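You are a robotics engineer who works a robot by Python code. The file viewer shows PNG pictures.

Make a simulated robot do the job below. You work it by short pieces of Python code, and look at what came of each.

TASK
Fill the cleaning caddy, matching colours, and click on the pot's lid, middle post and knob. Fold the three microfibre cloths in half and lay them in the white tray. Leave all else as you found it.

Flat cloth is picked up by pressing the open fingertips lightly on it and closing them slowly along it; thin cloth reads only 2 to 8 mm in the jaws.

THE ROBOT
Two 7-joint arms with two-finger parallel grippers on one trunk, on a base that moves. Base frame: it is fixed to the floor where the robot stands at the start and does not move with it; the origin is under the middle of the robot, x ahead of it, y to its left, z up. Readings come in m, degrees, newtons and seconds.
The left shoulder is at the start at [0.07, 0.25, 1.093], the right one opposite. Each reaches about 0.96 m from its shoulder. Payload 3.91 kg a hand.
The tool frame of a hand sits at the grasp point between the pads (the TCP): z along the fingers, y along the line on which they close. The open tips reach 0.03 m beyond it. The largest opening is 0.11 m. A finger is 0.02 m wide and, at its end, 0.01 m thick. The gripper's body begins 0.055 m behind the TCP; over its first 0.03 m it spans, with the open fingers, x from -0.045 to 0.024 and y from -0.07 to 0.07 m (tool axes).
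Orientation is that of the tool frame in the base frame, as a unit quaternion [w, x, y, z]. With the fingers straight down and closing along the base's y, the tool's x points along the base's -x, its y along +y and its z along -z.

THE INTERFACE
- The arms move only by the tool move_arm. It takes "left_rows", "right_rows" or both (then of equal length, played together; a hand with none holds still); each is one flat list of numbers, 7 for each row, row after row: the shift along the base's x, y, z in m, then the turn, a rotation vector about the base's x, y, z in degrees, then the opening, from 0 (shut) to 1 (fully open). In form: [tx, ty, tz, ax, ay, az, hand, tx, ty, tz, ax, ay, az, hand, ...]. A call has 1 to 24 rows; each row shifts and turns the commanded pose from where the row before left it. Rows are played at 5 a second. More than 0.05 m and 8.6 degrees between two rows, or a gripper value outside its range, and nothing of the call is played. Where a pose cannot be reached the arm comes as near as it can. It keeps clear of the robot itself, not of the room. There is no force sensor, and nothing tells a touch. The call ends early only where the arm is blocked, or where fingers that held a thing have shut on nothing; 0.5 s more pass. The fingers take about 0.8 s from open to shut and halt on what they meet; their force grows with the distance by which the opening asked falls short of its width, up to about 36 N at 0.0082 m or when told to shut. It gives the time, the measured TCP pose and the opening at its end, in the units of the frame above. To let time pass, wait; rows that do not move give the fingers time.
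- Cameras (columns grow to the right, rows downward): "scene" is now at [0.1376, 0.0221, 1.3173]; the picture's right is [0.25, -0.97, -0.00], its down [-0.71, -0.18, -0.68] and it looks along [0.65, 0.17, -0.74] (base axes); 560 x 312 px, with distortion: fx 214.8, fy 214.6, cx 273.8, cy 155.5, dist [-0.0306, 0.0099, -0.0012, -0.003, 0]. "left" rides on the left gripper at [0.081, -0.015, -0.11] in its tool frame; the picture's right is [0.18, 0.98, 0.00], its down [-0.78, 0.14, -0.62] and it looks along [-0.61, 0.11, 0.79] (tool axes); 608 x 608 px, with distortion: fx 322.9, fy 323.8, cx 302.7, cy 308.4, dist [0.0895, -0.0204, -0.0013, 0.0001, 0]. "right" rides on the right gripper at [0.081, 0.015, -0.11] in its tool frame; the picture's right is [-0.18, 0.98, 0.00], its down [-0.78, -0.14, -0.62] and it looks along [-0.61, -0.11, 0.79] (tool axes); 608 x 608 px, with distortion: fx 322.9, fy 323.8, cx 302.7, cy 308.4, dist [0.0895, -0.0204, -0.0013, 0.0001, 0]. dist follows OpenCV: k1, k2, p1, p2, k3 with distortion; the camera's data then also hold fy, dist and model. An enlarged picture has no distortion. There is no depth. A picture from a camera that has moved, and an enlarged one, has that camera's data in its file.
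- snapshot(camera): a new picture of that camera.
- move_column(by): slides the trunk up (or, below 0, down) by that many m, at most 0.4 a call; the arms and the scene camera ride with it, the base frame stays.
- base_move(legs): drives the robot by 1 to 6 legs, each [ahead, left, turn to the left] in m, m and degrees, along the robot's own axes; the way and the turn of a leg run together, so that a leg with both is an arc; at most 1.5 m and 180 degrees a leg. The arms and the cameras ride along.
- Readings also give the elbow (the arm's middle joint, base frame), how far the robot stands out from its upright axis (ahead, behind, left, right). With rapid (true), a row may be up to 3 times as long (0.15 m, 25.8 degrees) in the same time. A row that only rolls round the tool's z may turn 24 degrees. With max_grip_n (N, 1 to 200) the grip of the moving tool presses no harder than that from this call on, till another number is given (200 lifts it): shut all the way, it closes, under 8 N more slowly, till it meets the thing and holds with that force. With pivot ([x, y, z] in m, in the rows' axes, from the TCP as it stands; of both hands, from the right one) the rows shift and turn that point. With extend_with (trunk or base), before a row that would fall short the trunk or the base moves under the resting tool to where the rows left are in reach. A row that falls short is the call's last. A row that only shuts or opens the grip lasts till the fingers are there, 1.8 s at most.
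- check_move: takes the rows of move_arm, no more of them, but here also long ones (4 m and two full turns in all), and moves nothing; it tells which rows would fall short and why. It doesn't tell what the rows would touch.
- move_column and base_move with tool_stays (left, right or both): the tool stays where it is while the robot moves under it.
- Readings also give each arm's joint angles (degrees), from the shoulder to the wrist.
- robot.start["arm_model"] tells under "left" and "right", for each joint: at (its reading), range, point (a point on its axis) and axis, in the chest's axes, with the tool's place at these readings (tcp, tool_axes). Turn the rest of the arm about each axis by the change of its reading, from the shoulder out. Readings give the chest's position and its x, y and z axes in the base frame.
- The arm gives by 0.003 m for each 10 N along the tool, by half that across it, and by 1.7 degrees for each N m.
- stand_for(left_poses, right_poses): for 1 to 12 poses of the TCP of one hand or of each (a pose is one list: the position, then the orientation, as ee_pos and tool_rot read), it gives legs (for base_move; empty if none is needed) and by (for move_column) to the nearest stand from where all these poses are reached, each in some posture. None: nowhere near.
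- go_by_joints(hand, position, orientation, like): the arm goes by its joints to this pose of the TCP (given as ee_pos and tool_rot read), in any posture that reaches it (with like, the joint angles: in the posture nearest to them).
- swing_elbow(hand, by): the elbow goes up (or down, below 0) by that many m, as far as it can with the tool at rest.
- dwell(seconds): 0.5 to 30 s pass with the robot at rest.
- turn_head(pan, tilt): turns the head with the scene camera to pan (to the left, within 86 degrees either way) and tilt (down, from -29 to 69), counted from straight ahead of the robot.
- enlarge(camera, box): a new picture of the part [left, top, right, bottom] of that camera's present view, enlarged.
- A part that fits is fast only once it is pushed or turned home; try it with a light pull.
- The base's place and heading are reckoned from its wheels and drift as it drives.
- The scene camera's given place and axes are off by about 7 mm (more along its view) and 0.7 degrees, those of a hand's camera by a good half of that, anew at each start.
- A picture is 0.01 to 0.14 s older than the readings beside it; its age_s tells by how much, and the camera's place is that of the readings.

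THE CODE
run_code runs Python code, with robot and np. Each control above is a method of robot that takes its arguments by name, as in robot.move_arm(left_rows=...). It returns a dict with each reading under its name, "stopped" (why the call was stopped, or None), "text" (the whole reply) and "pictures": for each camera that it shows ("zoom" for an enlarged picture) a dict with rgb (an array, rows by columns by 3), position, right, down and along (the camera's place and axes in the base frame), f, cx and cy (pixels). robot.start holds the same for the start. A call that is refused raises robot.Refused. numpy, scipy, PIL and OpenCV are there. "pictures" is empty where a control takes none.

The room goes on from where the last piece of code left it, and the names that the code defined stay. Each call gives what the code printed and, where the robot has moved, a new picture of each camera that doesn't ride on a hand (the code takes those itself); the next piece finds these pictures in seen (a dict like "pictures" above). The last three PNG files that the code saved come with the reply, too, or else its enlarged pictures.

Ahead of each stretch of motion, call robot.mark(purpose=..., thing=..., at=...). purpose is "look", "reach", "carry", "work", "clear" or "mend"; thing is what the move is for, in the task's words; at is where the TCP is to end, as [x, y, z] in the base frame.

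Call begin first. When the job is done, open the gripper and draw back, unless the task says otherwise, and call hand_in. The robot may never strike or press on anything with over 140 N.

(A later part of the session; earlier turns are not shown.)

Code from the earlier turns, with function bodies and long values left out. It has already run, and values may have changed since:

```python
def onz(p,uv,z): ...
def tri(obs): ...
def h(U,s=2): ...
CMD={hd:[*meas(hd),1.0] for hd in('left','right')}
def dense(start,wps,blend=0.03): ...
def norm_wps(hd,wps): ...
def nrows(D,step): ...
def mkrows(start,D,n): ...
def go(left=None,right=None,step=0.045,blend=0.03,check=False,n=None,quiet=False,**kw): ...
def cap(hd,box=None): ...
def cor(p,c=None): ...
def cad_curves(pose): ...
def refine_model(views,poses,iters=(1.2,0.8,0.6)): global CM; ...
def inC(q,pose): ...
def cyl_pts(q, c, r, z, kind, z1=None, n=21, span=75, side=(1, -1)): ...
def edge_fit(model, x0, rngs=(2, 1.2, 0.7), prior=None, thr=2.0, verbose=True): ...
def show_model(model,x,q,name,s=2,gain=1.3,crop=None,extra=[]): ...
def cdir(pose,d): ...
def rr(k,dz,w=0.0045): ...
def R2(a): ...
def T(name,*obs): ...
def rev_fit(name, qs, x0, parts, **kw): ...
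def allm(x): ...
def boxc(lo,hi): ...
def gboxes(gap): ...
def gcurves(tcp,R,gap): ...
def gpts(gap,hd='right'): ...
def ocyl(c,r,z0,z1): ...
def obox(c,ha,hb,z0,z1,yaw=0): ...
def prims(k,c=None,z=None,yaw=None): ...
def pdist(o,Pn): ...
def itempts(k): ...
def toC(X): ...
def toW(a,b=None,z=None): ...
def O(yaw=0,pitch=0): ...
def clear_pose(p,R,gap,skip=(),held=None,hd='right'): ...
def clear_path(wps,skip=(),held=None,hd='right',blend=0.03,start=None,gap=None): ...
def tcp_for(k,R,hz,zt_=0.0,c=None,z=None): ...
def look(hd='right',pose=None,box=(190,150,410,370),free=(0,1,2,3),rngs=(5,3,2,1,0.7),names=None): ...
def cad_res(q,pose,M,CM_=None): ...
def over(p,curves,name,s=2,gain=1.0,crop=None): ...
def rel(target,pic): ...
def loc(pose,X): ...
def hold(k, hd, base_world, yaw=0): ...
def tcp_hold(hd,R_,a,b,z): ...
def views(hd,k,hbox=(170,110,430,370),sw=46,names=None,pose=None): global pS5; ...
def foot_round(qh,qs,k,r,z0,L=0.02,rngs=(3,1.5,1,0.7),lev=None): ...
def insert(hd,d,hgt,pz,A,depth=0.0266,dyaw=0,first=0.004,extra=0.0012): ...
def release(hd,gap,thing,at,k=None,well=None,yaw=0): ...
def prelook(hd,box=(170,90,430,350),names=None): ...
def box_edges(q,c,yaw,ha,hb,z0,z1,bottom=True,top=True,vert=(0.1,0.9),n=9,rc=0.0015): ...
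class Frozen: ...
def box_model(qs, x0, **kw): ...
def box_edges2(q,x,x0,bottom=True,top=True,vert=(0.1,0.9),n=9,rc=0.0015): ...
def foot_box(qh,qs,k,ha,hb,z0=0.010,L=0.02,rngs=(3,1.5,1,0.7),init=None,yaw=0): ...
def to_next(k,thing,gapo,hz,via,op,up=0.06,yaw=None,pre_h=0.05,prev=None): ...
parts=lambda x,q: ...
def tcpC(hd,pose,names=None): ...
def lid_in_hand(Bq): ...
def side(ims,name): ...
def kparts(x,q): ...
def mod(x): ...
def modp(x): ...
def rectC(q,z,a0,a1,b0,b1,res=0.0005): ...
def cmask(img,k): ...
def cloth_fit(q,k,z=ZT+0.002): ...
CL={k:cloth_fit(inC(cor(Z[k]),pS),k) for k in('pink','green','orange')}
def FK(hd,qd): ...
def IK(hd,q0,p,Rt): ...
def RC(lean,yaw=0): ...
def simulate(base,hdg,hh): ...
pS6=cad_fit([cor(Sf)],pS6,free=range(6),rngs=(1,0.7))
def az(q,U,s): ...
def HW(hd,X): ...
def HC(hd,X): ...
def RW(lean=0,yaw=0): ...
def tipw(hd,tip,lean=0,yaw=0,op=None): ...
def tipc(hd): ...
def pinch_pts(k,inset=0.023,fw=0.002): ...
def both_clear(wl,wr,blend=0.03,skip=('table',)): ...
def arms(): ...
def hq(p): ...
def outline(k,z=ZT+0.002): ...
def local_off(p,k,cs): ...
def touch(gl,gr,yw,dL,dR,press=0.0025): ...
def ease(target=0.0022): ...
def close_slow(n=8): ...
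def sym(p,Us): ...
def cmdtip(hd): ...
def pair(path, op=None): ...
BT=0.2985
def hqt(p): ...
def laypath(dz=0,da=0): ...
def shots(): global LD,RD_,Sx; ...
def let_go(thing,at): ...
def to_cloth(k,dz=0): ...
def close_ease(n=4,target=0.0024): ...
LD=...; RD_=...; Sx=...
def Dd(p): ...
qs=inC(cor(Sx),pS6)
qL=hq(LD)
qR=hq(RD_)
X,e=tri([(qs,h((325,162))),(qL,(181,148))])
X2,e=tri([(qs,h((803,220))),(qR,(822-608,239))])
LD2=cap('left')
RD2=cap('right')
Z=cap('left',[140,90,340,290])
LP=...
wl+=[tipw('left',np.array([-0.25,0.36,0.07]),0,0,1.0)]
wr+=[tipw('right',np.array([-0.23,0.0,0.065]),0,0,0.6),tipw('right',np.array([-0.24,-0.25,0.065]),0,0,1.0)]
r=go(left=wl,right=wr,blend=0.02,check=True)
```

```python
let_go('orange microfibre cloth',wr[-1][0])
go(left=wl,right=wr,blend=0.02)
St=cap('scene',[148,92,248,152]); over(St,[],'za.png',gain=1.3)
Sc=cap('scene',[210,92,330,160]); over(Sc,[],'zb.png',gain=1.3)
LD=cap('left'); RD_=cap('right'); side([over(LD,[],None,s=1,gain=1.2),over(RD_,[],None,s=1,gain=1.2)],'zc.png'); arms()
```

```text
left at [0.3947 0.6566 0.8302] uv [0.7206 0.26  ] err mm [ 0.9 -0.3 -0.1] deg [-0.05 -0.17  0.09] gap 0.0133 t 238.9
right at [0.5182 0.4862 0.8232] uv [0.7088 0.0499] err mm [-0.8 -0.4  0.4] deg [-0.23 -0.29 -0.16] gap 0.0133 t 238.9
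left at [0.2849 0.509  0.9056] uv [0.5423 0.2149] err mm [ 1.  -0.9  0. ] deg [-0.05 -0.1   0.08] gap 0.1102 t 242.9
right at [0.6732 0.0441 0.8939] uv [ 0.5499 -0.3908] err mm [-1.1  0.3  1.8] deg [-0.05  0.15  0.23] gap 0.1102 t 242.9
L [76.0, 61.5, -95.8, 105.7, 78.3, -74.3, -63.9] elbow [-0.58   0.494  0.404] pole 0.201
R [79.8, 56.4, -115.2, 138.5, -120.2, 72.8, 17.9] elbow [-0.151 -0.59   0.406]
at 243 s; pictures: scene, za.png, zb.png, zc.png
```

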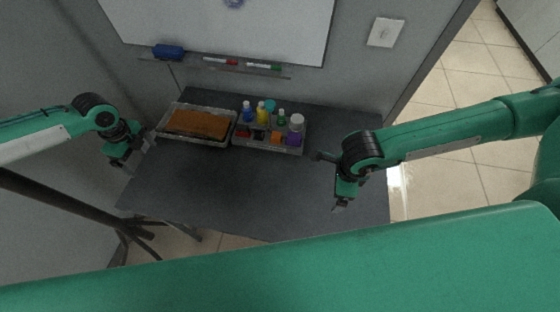

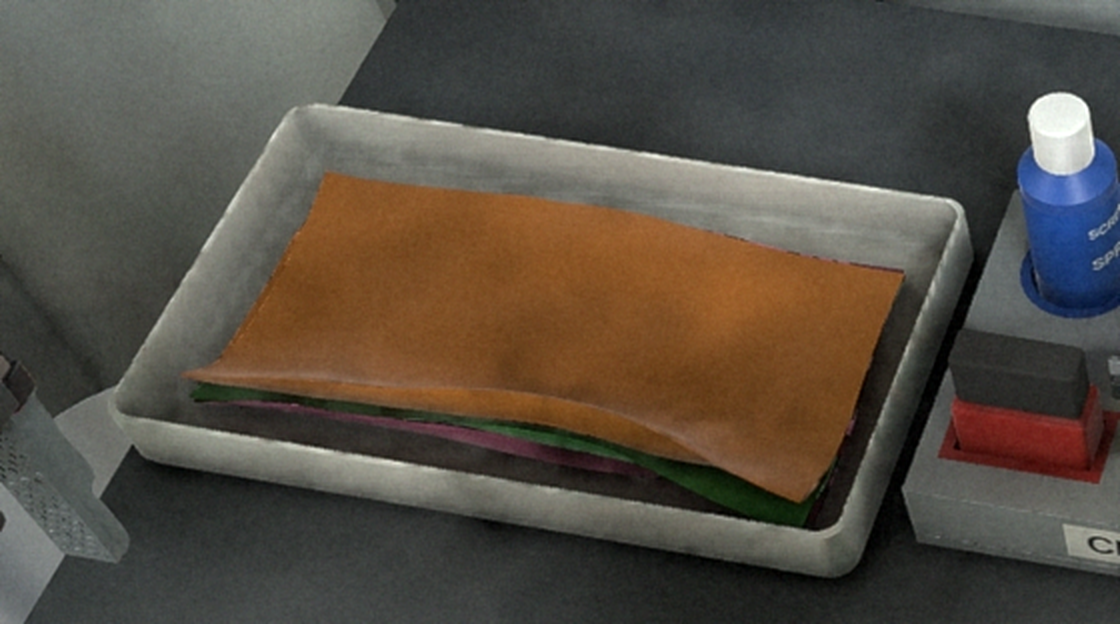

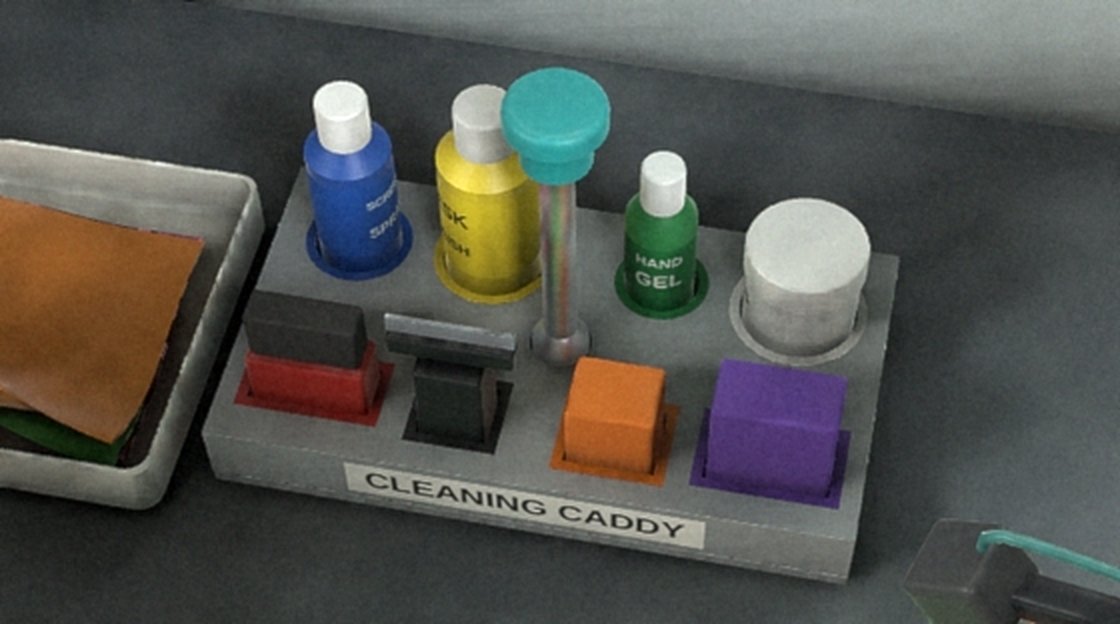

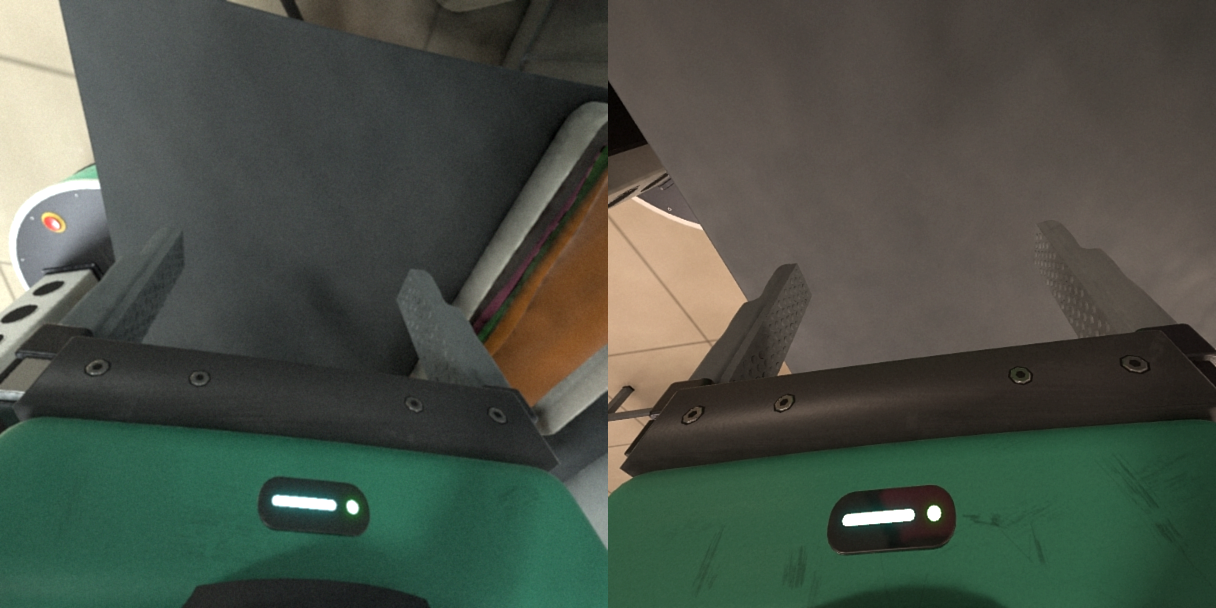

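```python
qs=inC(cor(St),pS6)
Cn=onz(qs,h(np.array([(326,172),(903,272),(800,503),(185,376)],float)),-0.02); print(Cn)
print('sides',[round(float(np.linalg.norm(Cn[i]-Cn[(i+1)%4])),3) for i in range(4)])
print('unfolded orange',{k:np.round(v,3) for k,v in CL['orange'].items()})
robot.dwell(seconds=2)
St2=cap('scene',[148,92,248,152]); over(St2,[],'za.png',gain=1.3)
Sw=cap('scene',[110,10,420,185]); over(Sw,[],'zb.png',gain=1.3)
from PIL import Image
Image.fromarray(np.asarray(robot.start['pictures']['scene']['rgb']).astype('uint8')).resize((1120,624),Image.LANCZOS).save('zc.png')
```

```text
[[ 0.0455  0.4244 -0.02  ]
 [ 0.0405  0.1745 -0.02  ]
 [-0.0756  0.1784 -0.02  ]
 [-0.065   0.4319 -0.02  ]]
sides [0.25, 0.116, 0.254, 0.111]
unfolded orange {'NL': array([-0.372, -0.165]), 'FL': array([-0.12 , -0.178]), 'FR': array([-0.13 , -0.422]), 'NR': array([-0.38 , -0.413]), 'P': array([[-0.117, -0.287],
       [-0.118, -0.285],
       [-0.118, -0.284],
       ...,
       [-0.117, -0.29 ],
       [-0.117, -0.289],
       [-0.117, -0.288]], shape=(993, 2)), 'L': array([-0.246, -0.172]), 'R': array([-0.255, -0.424])}
at 245 s; pictures: scene, za.png, zb.png, zc.png
```

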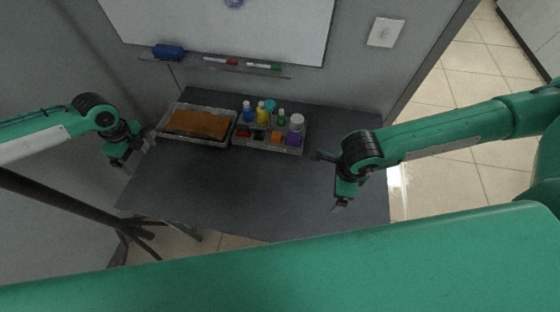

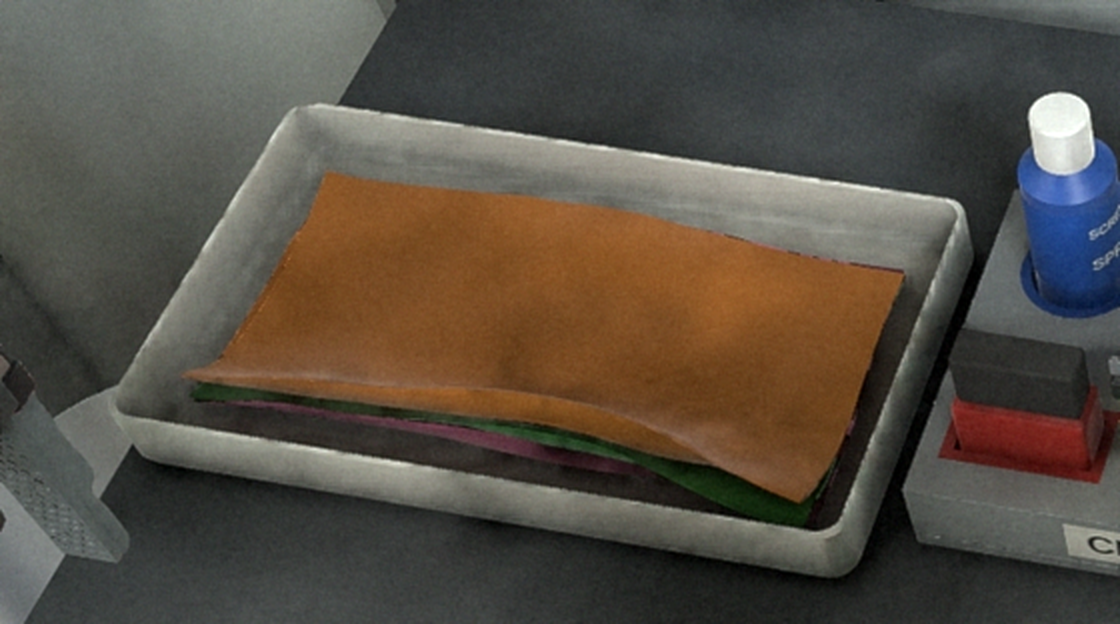

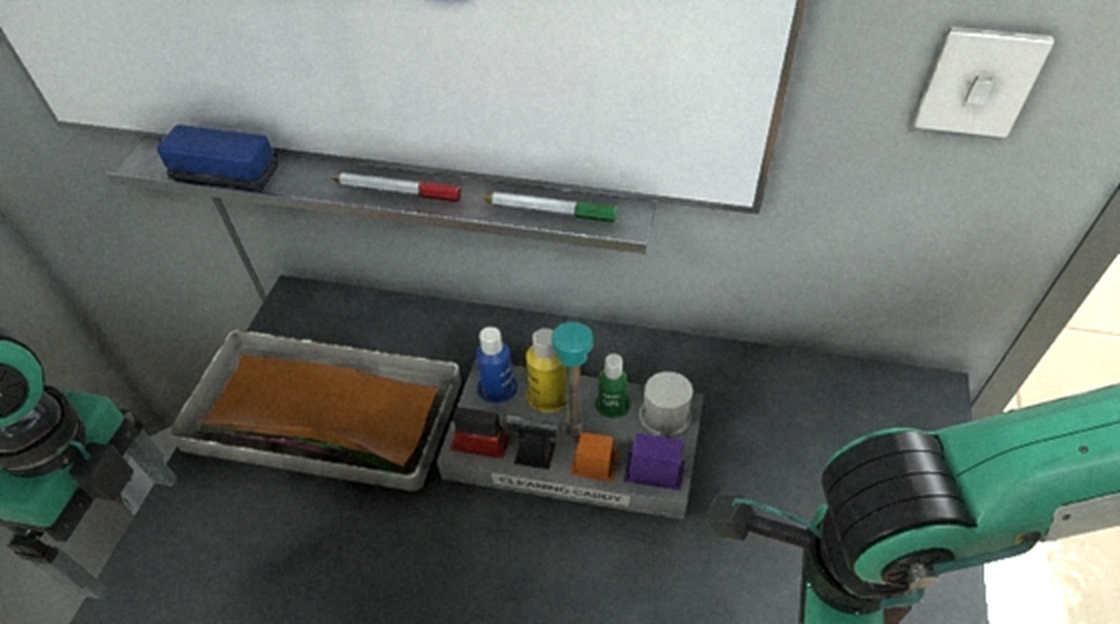

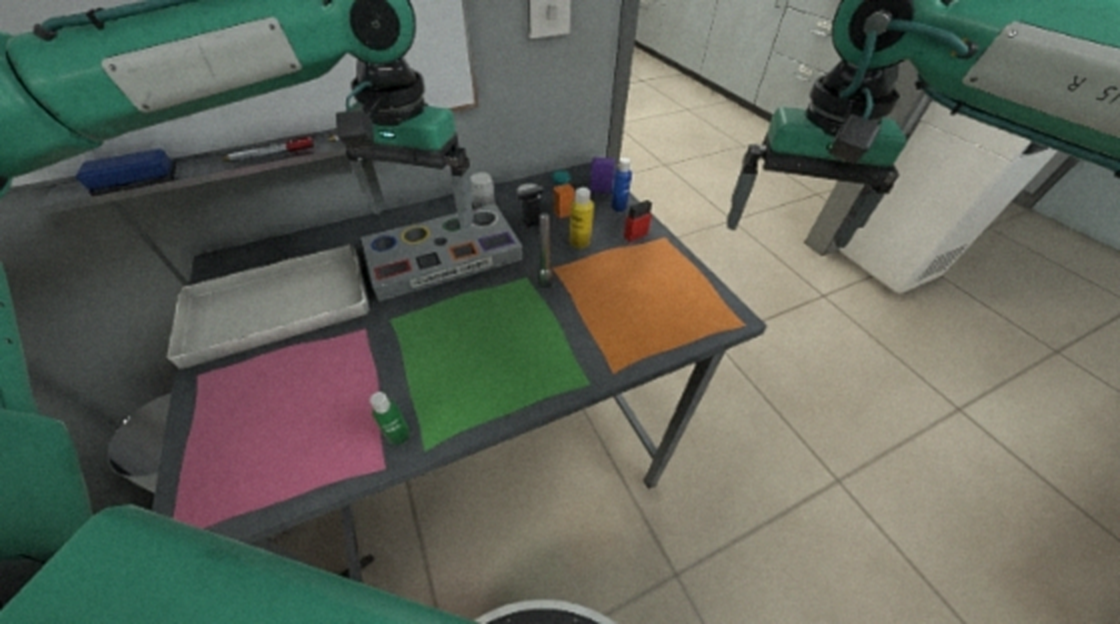

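Request:
hand_in()

```text
Handed in.
```

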